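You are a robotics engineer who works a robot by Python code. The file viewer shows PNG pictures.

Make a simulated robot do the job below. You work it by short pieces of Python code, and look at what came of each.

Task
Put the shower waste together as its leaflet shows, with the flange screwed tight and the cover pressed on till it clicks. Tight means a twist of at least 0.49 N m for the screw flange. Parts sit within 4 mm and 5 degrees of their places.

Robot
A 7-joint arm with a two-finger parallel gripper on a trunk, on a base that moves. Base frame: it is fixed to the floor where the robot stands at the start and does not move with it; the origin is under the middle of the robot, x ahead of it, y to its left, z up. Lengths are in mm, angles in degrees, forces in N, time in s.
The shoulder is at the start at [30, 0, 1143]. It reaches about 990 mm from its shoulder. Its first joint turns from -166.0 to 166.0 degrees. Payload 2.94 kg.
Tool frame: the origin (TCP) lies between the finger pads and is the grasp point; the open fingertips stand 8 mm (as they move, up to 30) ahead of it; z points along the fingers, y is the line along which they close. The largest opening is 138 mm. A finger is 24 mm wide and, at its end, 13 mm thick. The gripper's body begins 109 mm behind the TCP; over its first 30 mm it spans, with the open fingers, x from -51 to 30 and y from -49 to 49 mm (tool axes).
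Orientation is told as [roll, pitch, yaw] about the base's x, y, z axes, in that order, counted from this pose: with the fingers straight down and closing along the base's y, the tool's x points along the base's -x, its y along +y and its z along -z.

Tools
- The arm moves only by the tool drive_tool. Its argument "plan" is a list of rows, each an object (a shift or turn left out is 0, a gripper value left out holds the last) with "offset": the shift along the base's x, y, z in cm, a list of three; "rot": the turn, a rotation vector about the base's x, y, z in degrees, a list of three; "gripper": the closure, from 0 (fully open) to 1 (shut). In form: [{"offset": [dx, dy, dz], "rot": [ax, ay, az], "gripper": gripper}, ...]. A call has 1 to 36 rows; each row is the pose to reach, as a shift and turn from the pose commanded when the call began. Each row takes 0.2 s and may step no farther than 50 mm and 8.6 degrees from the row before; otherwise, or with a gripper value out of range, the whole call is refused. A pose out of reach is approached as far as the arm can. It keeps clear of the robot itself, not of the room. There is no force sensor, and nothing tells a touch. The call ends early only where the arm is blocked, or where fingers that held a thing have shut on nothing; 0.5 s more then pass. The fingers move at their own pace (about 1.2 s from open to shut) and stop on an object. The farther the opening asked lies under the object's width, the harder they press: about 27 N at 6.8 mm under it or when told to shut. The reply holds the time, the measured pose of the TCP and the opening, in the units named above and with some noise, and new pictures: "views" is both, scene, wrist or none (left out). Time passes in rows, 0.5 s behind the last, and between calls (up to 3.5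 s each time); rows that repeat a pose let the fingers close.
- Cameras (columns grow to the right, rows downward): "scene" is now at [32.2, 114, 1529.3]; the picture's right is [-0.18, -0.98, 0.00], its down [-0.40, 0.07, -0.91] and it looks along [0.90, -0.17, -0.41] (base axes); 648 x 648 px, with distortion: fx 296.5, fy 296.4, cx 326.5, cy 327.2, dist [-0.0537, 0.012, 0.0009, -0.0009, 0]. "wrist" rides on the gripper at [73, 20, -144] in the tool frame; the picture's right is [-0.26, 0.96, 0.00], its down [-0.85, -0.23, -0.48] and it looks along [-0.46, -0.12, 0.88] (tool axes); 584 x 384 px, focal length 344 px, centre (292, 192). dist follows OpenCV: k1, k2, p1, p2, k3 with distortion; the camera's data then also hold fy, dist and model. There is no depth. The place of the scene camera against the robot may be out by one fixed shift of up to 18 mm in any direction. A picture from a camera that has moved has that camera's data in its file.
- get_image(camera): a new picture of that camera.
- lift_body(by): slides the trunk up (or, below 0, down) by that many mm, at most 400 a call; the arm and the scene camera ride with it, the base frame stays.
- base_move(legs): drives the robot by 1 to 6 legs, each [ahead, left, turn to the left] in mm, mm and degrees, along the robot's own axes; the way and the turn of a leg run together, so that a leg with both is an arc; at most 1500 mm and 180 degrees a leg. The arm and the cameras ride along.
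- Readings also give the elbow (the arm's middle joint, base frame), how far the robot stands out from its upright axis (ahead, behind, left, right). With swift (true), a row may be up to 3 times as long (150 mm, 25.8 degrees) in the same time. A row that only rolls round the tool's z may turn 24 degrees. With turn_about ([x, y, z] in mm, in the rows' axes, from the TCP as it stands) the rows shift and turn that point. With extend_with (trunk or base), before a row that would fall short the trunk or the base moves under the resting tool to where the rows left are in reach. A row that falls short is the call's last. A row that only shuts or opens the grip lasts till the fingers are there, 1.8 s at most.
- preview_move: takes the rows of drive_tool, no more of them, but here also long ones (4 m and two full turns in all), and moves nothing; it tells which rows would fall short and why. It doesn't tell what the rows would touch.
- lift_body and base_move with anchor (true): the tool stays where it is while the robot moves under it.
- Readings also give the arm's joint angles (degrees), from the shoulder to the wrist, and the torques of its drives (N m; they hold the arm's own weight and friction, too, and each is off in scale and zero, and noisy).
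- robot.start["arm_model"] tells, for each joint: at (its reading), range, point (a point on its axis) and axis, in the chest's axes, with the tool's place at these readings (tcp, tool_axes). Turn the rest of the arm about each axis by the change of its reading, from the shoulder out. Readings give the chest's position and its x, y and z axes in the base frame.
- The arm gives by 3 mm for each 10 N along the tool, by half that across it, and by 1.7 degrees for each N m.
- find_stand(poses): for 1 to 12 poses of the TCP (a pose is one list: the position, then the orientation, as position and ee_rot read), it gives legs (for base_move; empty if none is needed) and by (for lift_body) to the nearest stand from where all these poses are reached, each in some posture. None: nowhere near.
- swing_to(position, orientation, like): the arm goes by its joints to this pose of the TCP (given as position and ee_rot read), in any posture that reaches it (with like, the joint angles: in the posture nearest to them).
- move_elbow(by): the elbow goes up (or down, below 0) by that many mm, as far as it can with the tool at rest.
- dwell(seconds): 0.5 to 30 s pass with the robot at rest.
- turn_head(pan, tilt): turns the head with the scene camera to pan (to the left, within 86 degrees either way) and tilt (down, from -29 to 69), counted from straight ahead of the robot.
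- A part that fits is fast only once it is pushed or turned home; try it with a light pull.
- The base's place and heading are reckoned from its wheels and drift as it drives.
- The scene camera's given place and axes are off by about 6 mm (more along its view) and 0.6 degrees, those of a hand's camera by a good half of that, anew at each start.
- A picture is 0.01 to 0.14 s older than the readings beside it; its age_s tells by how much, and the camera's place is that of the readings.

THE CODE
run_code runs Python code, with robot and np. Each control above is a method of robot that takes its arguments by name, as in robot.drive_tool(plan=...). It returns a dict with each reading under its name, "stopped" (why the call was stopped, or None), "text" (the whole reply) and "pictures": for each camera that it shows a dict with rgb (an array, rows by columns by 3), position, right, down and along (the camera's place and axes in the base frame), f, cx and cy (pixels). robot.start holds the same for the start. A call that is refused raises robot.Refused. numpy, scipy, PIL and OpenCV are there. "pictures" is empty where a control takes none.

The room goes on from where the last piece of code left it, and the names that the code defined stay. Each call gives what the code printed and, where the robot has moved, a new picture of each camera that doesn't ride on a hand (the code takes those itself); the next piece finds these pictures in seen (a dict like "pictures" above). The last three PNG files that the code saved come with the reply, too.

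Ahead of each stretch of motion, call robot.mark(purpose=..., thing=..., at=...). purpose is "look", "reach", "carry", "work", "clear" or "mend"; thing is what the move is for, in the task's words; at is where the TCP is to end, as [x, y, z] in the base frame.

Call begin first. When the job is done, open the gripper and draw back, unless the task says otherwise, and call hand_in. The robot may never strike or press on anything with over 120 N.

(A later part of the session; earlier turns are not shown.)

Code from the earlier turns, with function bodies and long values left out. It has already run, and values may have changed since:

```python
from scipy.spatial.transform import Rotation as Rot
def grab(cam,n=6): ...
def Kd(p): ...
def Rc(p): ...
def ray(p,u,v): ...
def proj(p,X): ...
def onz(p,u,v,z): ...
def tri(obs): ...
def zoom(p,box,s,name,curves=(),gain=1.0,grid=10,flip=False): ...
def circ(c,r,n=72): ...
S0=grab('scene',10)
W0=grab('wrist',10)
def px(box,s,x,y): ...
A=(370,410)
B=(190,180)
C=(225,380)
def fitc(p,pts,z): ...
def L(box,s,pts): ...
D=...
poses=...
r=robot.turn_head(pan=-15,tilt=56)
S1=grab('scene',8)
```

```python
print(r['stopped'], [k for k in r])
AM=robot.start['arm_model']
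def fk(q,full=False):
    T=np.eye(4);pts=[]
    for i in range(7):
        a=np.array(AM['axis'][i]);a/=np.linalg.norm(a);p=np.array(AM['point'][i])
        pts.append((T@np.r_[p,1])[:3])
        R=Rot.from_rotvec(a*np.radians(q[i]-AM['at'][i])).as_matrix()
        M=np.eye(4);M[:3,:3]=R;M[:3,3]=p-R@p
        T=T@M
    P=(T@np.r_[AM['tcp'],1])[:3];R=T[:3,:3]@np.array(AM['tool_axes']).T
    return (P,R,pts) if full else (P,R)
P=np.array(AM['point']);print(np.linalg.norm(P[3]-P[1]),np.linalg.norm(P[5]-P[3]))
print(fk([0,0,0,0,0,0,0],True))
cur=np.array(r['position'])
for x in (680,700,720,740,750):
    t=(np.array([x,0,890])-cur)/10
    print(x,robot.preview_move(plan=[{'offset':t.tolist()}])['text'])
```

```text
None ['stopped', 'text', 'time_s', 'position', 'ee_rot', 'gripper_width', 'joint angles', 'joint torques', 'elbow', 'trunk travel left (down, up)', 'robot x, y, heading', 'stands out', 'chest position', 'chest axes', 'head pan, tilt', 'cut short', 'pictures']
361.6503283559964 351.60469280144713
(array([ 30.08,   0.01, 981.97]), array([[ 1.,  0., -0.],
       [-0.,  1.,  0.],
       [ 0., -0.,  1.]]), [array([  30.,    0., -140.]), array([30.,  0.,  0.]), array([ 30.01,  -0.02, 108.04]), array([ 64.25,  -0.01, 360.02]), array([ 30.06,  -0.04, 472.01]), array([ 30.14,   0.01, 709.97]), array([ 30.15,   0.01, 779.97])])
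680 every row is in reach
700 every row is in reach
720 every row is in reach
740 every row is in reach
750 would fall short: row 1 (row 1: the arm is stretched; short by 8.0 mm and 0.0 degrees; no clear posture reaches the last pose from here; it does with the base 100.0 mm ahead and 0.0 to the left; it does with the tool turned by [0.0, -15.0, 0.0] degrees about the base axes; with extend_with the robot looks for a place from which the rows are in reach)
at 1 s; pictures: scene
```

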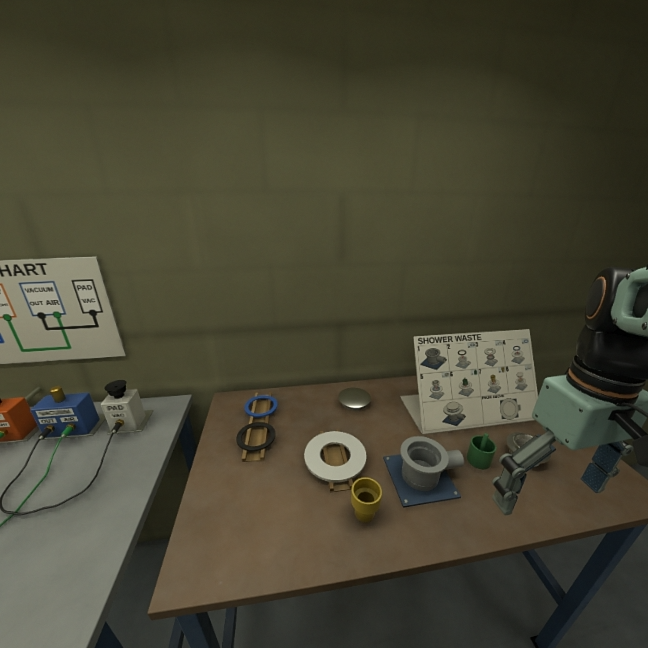

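```python
R0=np.diag([-1.,1,-1])
def Rof(e): return Rot.from_euler('xyz',e,degrees=True)
ST={'p':np.array(r['position'],float),'R':Rof([0,0,0.0]),'last':r}
def gw(w): return float(np.clip(1-w/138.,0,1))
def show(r):
    print({k:r[k] for k in r if k in('stopped','time_s','position','ee_rot','gripper_width','joint angles','joint torques','elbow','chest position','robot x, y, heading','cut short','head pan, tilt')})
    ex=[k for k in r if k not in robot.start and k!='cut short']
    if ex: print({k:r[k] for k in ex})
def plan_path(wps,e=None,g=None,v=40,blend=30,w=7.5,gspan=(0,.7),rspan=(0,1),ramp=2.):
    pts=[ST['p']]+[np.array(q,float) for q in wps]
    path=[pts[0]]
    for i in range(1,len(pts)-1):
        a,b,c=pts[i-1:i+2];la=np.linalg.norm(b-a);lc=np.linalg.norm(c-b);d=min(blend,la/2,lc/2)
        p0=b+(a-b)/la*d;p1=b+(c-b)/lc*d
        for t in np.linspace(0,1,12): path.append((1-t)**2*p0+2*t*(1-t)*b+t*t*p1)
    path.append(pts[-1]);path=np.array(path)
    s=np.r_[0,np.cumsum(np.linalg.norm(np.diff(path,axis=0),axis=1))]
    rv=np.zeros(3) if e is None else (Rof(e)*ST['R'].inv()).as_rotvec(degrees=True)
    for n in range(1,37):
        k=np.arange(n)+.5;sp=np.minimum(1,np.minimum(k,n-k)/ramp);u=np.cumsum(sp)/sp.sum()
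        du=np.diff(np.r_[0,u]).max()
        if du*s[-1]<=v and du*np.linalg.norm(rv)/(rspan[1]-rspan[0])<=w: break
    rows=[];g0=ST.get('g',0.)
    for x in u:
        P=np.array([np.interp(x*s[-1],s,path[:,j]) for j in range(3)])
        row={'offset':((P-pts[0])/10).tolist(),'rot':(rv*np.clip((x-rspan[0])/(rspan[1]-rspan[0]),0,1)).tolist()}
        if g is not None and x>=gspan[0]: row['gripper']=float(g)
        rows.append(row)
    return rows
def run(rows,quiet=False,**kw):
    r=robot.drive_tool(plan=rows,**kw)
    ST['p']=ST['p']+np.array(rows[-1].get('offset',[0,0,0]))*10
    ST['R']=Rot.from_rotvec(rows[-1].get('rot',[0,0,0]),degrees=True)*ST['R']
    for q in rows:
        if 'gripper' in q: ST['g']=q['gripper']
    ST['last']=r
    if not quiet or r['stopped']: show(r);print('cmd',ST['p'],ST['R'].as_euler('xyz',degrees=True))
    return r
def go(wps,quiet=False,**kw): return run(plan_path(wps,**kw),quiet=quiet)
robot.mark(purpose='reach',thing='black seal ring',at=[738,199,885])
r=go([[500,130,1080]],v=45)
W1=grab('wrist',6)
robot.mark(purpose='look',thing='shower waste parts and the table edge',at=[500,130,1080])
r=robot.turn_head(pan=-15,tilt=56);show(r)
S1=grab('scene',6)
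zoom(S1,(0,0,648,648),2,'a.png',gain=1.8,grid=50)
zoom(W1,(0,0,584,384),2,'b.png',gain=1.5,grid=50)
```

```text
{'stopped': None, 'time_s': 2.7, 'position': [264.9, -217.2, 1160.6], 'ee_rot': [0.0, 0.1, 0.0], 'gripper_width': 138.1, 'joint angles': [27.1, -9.7, -13.7, 116.6, -2.4, 72.8, -39.9], 'joint torques': [-0.44, -4.61, 0.35, -7.74, 0.08, 0.05, -0.04], 'elbow': [2.7, 4.8, 1504.5], 'robot x, y, heading': [-0.1, -0.0, 0.2], 'chest position': [0.6, -0.5, 1144.3], 'head pan, tilt': [-10.6, 24.1]}
{'out of reach, approached as far as the arm can': "row 2 (row 2: the arm would meet the robot's body; short by 17.0 mm and 0.0 degrees)", "joints allow a turn about the tool's z of": [110.0, 0.0]}
cmd [ 500.  130. 1080.] [0. 0. 0.]
{'stopped': None, 'time_s': 3.7, 'position': [265.0, -217.2, 1160.6], 'ee_rot': [0.0, 0.1, 0.0], 'gripper_width': 138.1, 'joint angles': [27.1, -9.6, -13.8, 116.6, -2.4, 72.8, -40.0], 'joint torques': [-0.54, -5.31, 0.57, -7.55, -0.01, -0.02, -0.02], 'elbow': [2.7, 4.8, 1504.5], 'robot x, y, heading': [-0.1, -0.0, 0.2], 'chest position': [0.7, -0.4, 1144.3], 'head pan, tilt': [-10.6, 24.1], 'cut short': 'leg 1'}
at 4 s; pictures: scene, a.png, b.png
```

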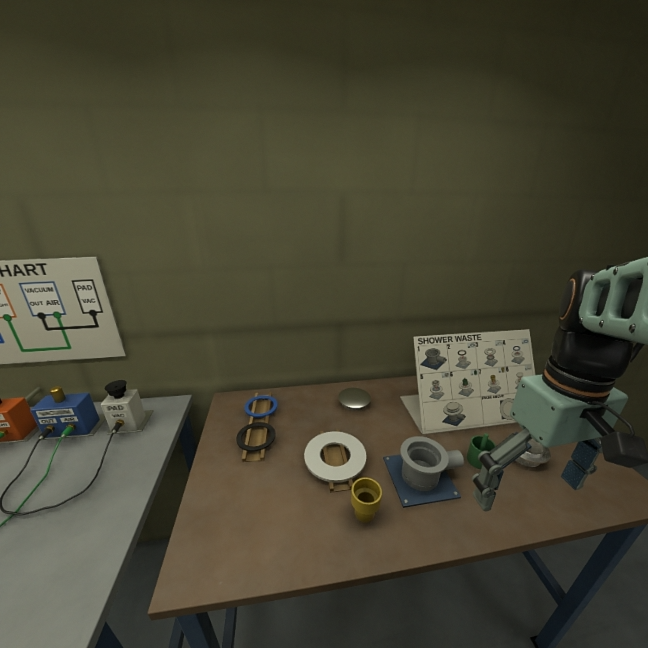

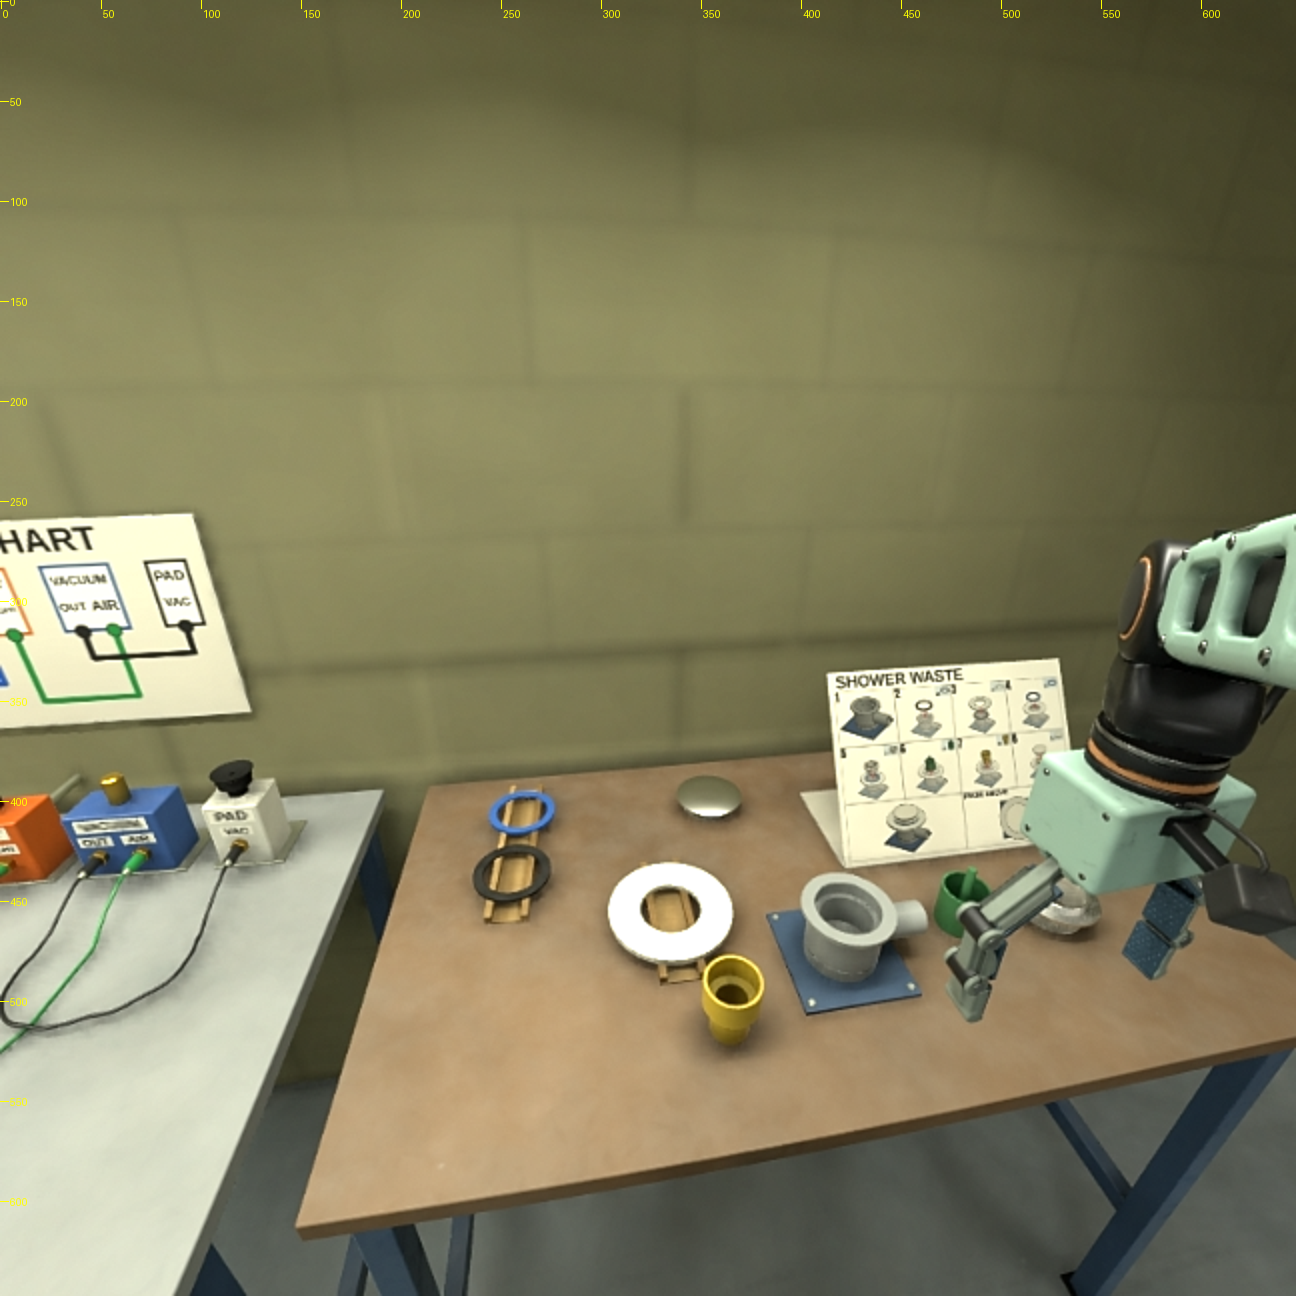

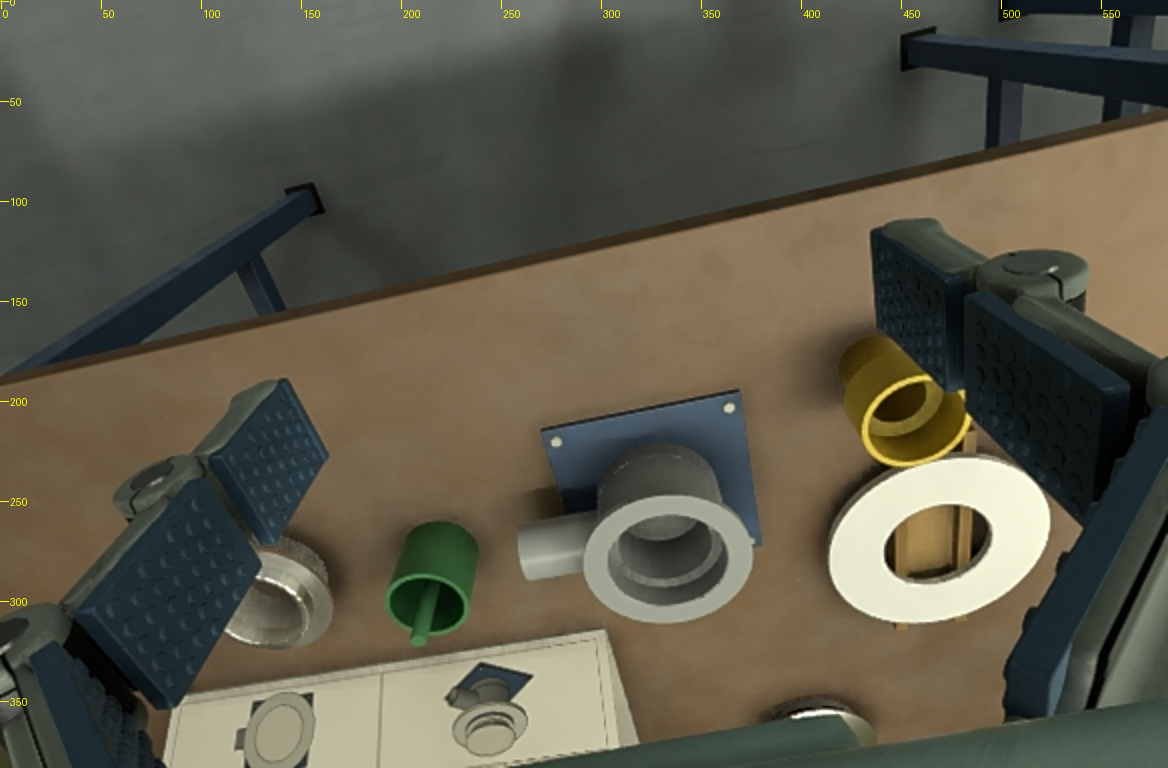

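```python
ST['p']=np.array(r['position'],float)
def pv(rows): return robot.preview_move(plan=rows)['text']
def run(rows,quiet=False,**kw):
    t=pv(rows)
    if not t.startswith('every row is in reach'): raise RuntimeError(t)
    r=robot.drive_tool(plan=rows,**kw)
    bad=r['stopped'] or any('out of reach' in k for k in r)
    ST['last']=r
    for q in rows:
        if 'gripper' in q: ST['g']=q['gripper']
    if bad:
        ST['p']=np.array(r['position'],float);ST['R']=Rof(r['ee_rot']);print(r['text']);raise RuntimeError('move ended early')
    ST['p']=ST['p']+np.array(rows[-1].get('offset',[0,0,0]))*10
    ST['R']=Rot.from_rotvec(rows[-1].get('rot',[0,0,0]),degrees=True)*ST['R']
    if not quiet: show(r);print('cmd',ST['p'],ST['R'].as_euler('xyz',degrees=True))
    return r
for wps in ([[450,-200,1080],[520,130,1050]],[[450,-150,1080],[530,130,1030]],[[530,130,1030]],[[500,-100,1060],[540,190,1000]],[[520,-50,1050]],[[400,-200,1080],[500,0,1050]]):
    print(wps,pv(plan_path(wps,v=45,blend=100)))
```

```text
[[450, -200, 1080], [520, 130, 1050]] every row is in reach
[[450, -150, 1080], [530, 130, 1030]] every row is in reach
[[530, 130, 1030]] would fall short: row 1, 2, 3 (row 1: the arm would meet the robot's body; short by 10.0 mm and 0.0 degrees; another posture of the arm reaches the last pose; with extend_with the robot looks for a place from which the rows are in reach)
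[[500, -100, 1060], [540, 190, 1000]] every row is in reach
[[520, -50, 1050]] every row is in reach
[[400, -200, 1080], [500, 0, 1050]] every row is in reach
at 4 s; pictures: scene
```

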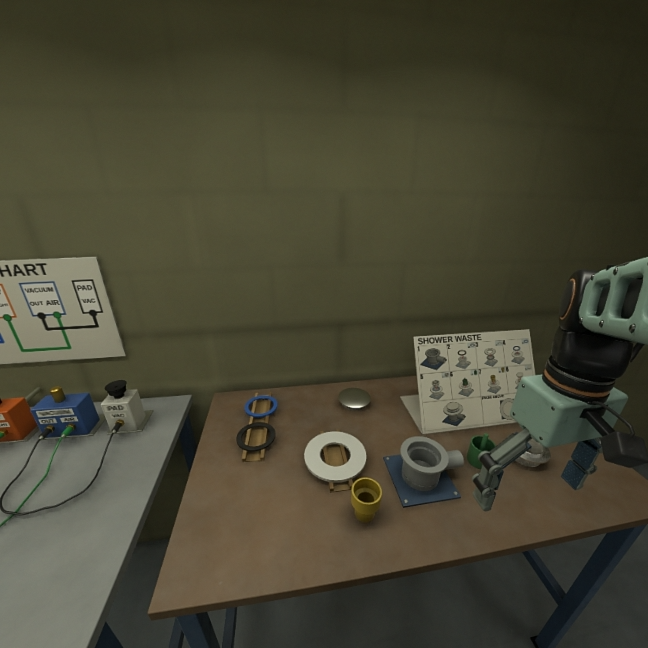

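```python
robot.mark(purpose='reach',thing='black seal ring',at=[738,199,885])
r=go([[480,-110,1070],[540,150,1020]],v=45,blend=130)
W2=grab('wrist',6)
robot.mark(purpose='look',thing='shower waste parts and the table edge',at=[540,150,1020])
r=robot.turn_head(pan=-20,tilt=56);show(r)
S1=grab('scene',6)
zoom(S1,(0,0,648,648),2,'a.png',gain=1.8,grid=50)
zoom(W2,(0,0,584,384),2,'b.png',gain=1.5,grid=50)
```

```text
{'stopped': None, 'time_s': 6.9, 'position': [540.0, 151.1, 1020.3], 'ee_rot': [-0.1, 0.2, 0.0], 'gripper_width': 138.1, 'joint angles': [-12.1, 30.5, 6.2, 89.5, -3.7, 60.3, 19.3], 'joint torques': [-0.38, -15.9, 0.98, -6.76, 0.08, -0.07, -0.03], 'elbow': [239.4, 50.6, 1435.6], 'robot x, y, heading': [-0.1, -0.0, 0.2], 'chest position': [0.6, -0.5, 1144.3], 'head pan, tilt': [-10.6, 24.1]}
{"joints allow a turn about the tool's z of": [200.0, -230.0]}
cmd [ 540.  150. 1020.] [0. 0. 0.]
{'stopped': None, 'time_s': 8.2, 'position': [540.0, 151.1, 1020.4], 'ee_rot': [0.0, 0.1, 0.0], 'gripper_width': 138.1, 'joint angles': [-12.0, 30.4, 6.2, 89.7, -3.6, 60.1, 19.1], 'joint torques': [-0.48, -15.57, 0.7, -7.11, -0.02, 0.01, -0.01], 'elbow': [236.5, 49.5, 1435.3], 'robot x, y, heading': [-0.1, -0.0, 0.2], 'chest position': [0.7, -0.4, 1144.3], 'head pan, tilt': [-20.0, 56.0]}
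at 8 s; pictures: scene, a.png, b.png
```

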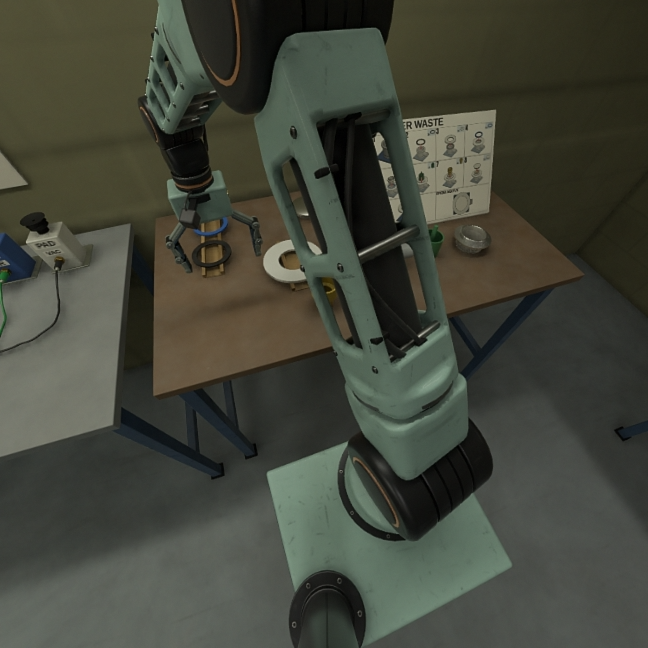

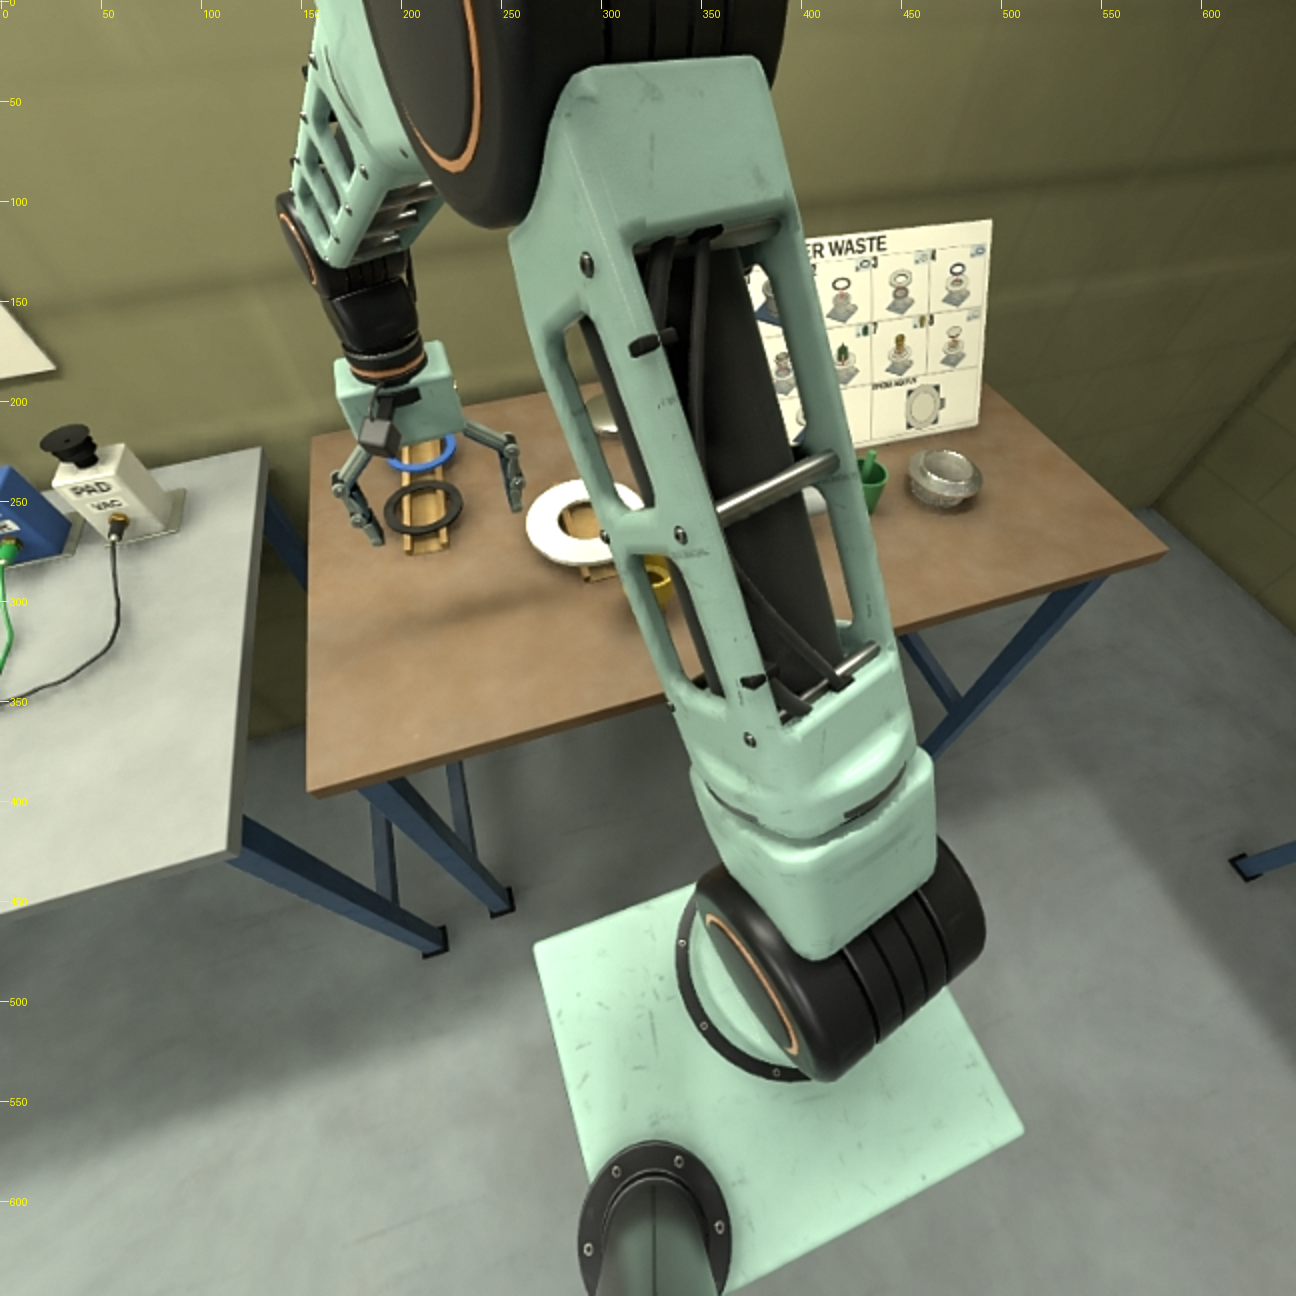

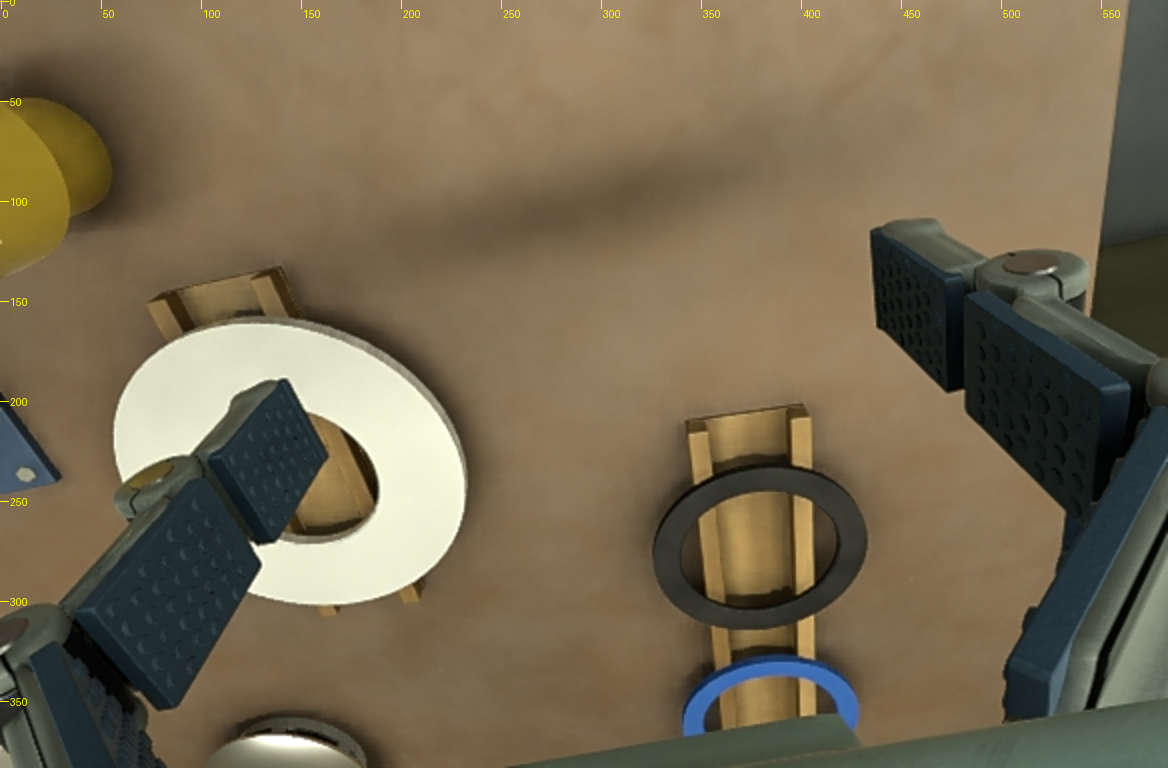

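```python
for z in (980,1004):
    print([onz(S1,*q,z) for q in [(267,473),(511,566),(345,442),(385,540),(338,480)]])
print([onz(S1,*q,0) for q in [(251,451),(217,470),(622,434)]])
print([onz(S1,*q,857) for q in [(153,395),(330,337),(583,275),(113,426),(0,452)]])
def pvp(P,base,e=(0,0,0),via=None):
    rows=[]
    for q in (via or [])+[P]:
        t=(np.array(q)-[base[0],base[1],0]-ST['p'])/10
        rows.append({'offset':t.tolist(),'rot':(Rof(e)*ST['R'].inv()).as_rotvec(degrees=True).tolist()})
    return pv(rows)[:110]
for base in ([190,0],[190,30]):
    for P in ([461,-55,950],[461,-55,1090],[527,-227,1110],[880,186,890],[880,186,940],[535,-563,920],[535,-500,1040]):
        print(base,P,pvp(P,base))
```

```text
[array([ 91.1 , 168.87, 980.  ]), array([-135.21, -108.37,  980.  ]), array([ 93.26,  40.33, 980.  ]), array([-47.79,  37.31, 980.  ]), array([ 45.38,  70.8 , 980.  ])]
[array([  86.63,  165.81, 1004.  ]), array([-128.67,  -97.93, 1004.  ]), array([  88.68,   43.53, 1004.  ]), array([ -45.5 ,   40.66, 1004.  ]), array([  43.14,   72.52, 1004.  ])]
[array([392.34, 341.72,   0.  ]), array([362.37, 507.49,   0.  ]), array([ -181.98, -1409.32,     0.  ])]
[array([350.91, 385.3 , 857.  ]), array([359.29, -34.01, 857.  ]), array([ 305.17, -818.12,  857.  ]), array([307.98, 469.41, 857.  ]), array([329.33, 691.97, 857.  ])]
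[190, 0] [461, -55, 950] would fall short: row 1 (row 1: joint 4 at its end (1 is at the shoulder); short by 13.0 mm and 0.0 degrees; t
[190, 0] [461, -55, 1090] every row is in reach
[190, 0] [527, -227, 1110] every row is in reach
[190, 0] [880, 186, 890] every row is in reach
[190, 0] [880, 186, 940] every row is in reach
[190, 0] [535, -563, 920] every row is in reach
[190, 0] [535, -500, 1040] every row is in reach
[190, 30] [461, -55, 950] every row is in reach
[190, 30] [461, -55, 1090] every row is in reach
[190, 30] [527, -227, 1110] every row is in reach
[190, 30] [880, 186, 890] every row is in reach
[190, 30] [880, 186, 940] every row is in reach
[190, 30] [535, -563, 920] every row is in reach
[190, 30] [535, -500, 1040] every row is in reach
at 8 s; pictures: scene
```

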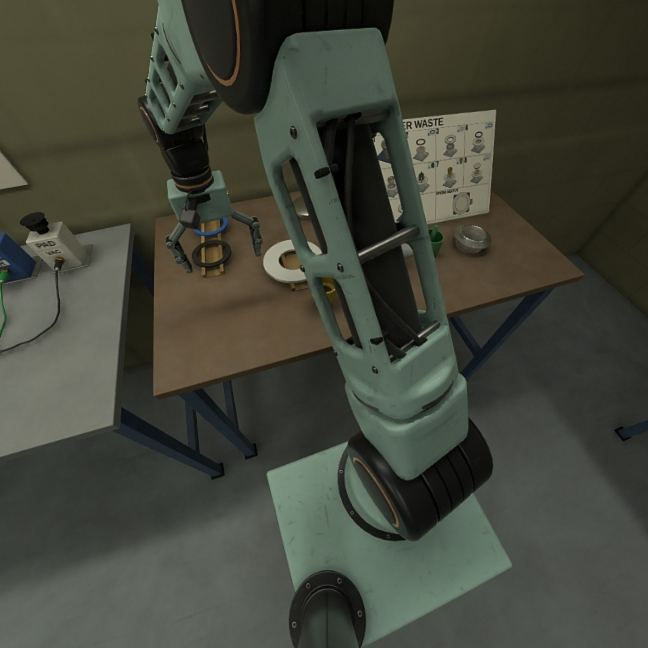

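```python
robot.mark(purpose='reach',thing='black seal ring',at=[738,199,885])
r=robot.base_move(legs=[[188,30,0]]);show(r)
ST['p']=np.array(r['position'],float);ST['R']=Rof([0,0,r['ee_rot'][2]]);ST['last']=r
W3=grab('wrist',6);S2=grab('scene',6)
zoom(W3,(0,0,584,384),2,'b.png',gain=1.5,grid=50)
```

```text
{'stopped': None, 'time_s': 9.9, 'position': [726.3, 179.9, 1019.5], 'ee_rot': [0.0, 0.1, 0.0], 'gripper_width': 138.1, 'joint angles': [-12.0, 30.4, 6.2, 89.6, -3.6, 60.2, 19.1], 'joint torques': [-0.87, -16.03, 0.59, -6.64, -0.04, -0.09, 0.02], 'elbow': [419.7, 78.8, 1437.5], 'robot x, y, heading': [186.4, 29.4, 0.1], 'chest position': [188.1, 30.7, 1142.9], 'head pan, tilt': [-20.0, 56.0]}
at 10 s; pictures: scene, b.png
```

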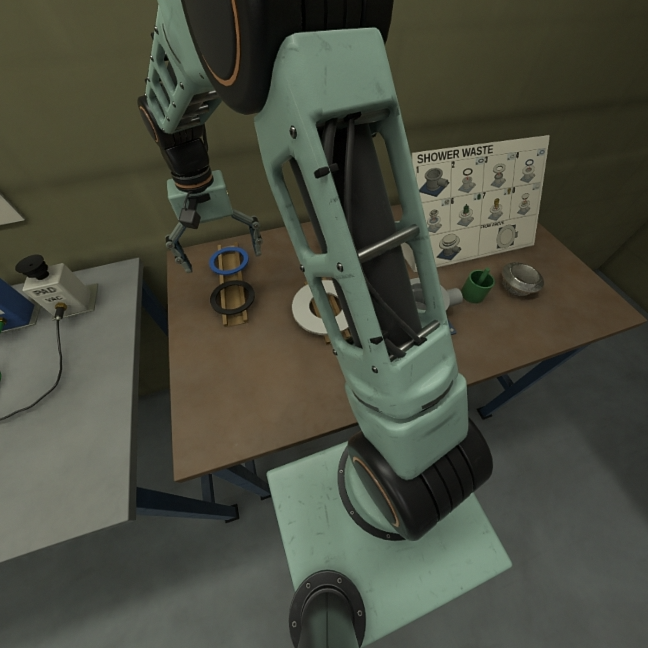

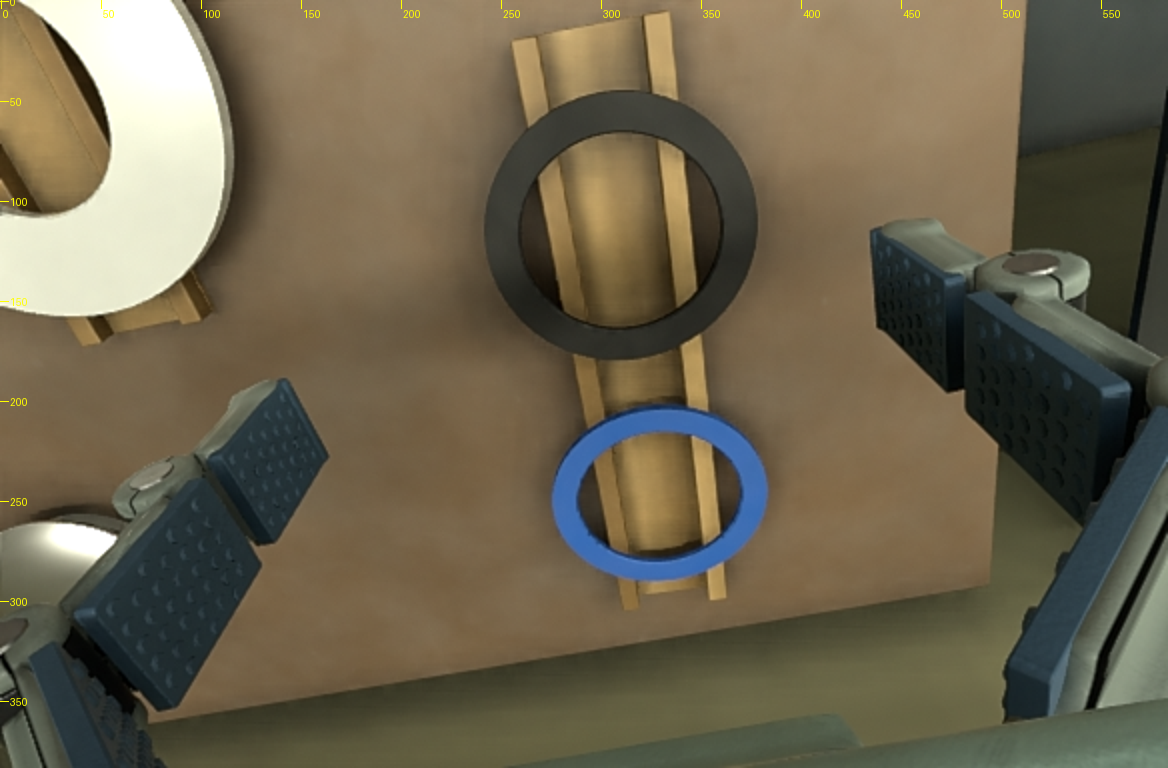

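```python
def toolpose(r): return np.array(r['position'],float), Rof(r['ee_rot']).as_matrix()@R0
rs=[robot.get_image(camera='wrist') for _ in range(4)]
for q in rs:
    p=q['pictures']['wrist'];print(p['position'],p['along']*100,q.get('position'),q.get('ee_rot'))
P,R=toolpose(ST['last'])
print(R.T@(W3['position']-P), Rc(W3)@R*100)
for W in (W0,W1,W2,W3): print(Rot.from_matrix(Rc(W)@Rc(W3).T).as_rotvec(degrees=True),W['position'])
tips=np.array([[x,y,z] for x in(-12,12) for y in(-69,69) for z in (8,-28)])@R.T+P
print(proj(W3,tips))
zoom(W3,(420,95,520,215),9,'a.png',gain=2.2,curves=[tips])
zoom(W3,(80,175,180,285),9,'b.png',gain=2.2,curves=[tips])
zoom(W2,(315,190,445,384),7,'c.png',gain=2.2)
```

```text
[ 654.6  200.5 1165.3] [ 45.92 -12.48 -87.96] None None
[ 654.6  200.5 1165.3] [ 45.92 -12.48 -87.96] None None
[ 654.6  200.5 1165.3] [ 45.92 -12.48 -87.96] None None
[ 654.6  200.5 1165.3] [ 45.92 -12.48 -87.96] None None
[  71.95   20.6  -145.67] [[-26.09  96.54   0.03]
 [-84.83 -22.91 -47.73]
 [-46.07 -12.48  87.87]]
[-0.02 -0.02 -0.13] [ 178.6 -215.3 1311.1]
[-0.05  0.04 -0.09] [ 192.9 -196.7 1305.3]
[-0.02  0.13 -0.15] [ 467.1  170.9 1165.4]
[0. 0. 0.] [ 654.6  200.5 1165.3]
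[[171.78 226.27]
 [146.94 271.96]
 [433.06 164.84]
 [465.83 202.03]
 [151.73 188.12]
 [120.5  228.87]
 [429.25 118.15]
 [463.95 146.81]]
at 10 s; pictures: a.png, b.png, c.png
```

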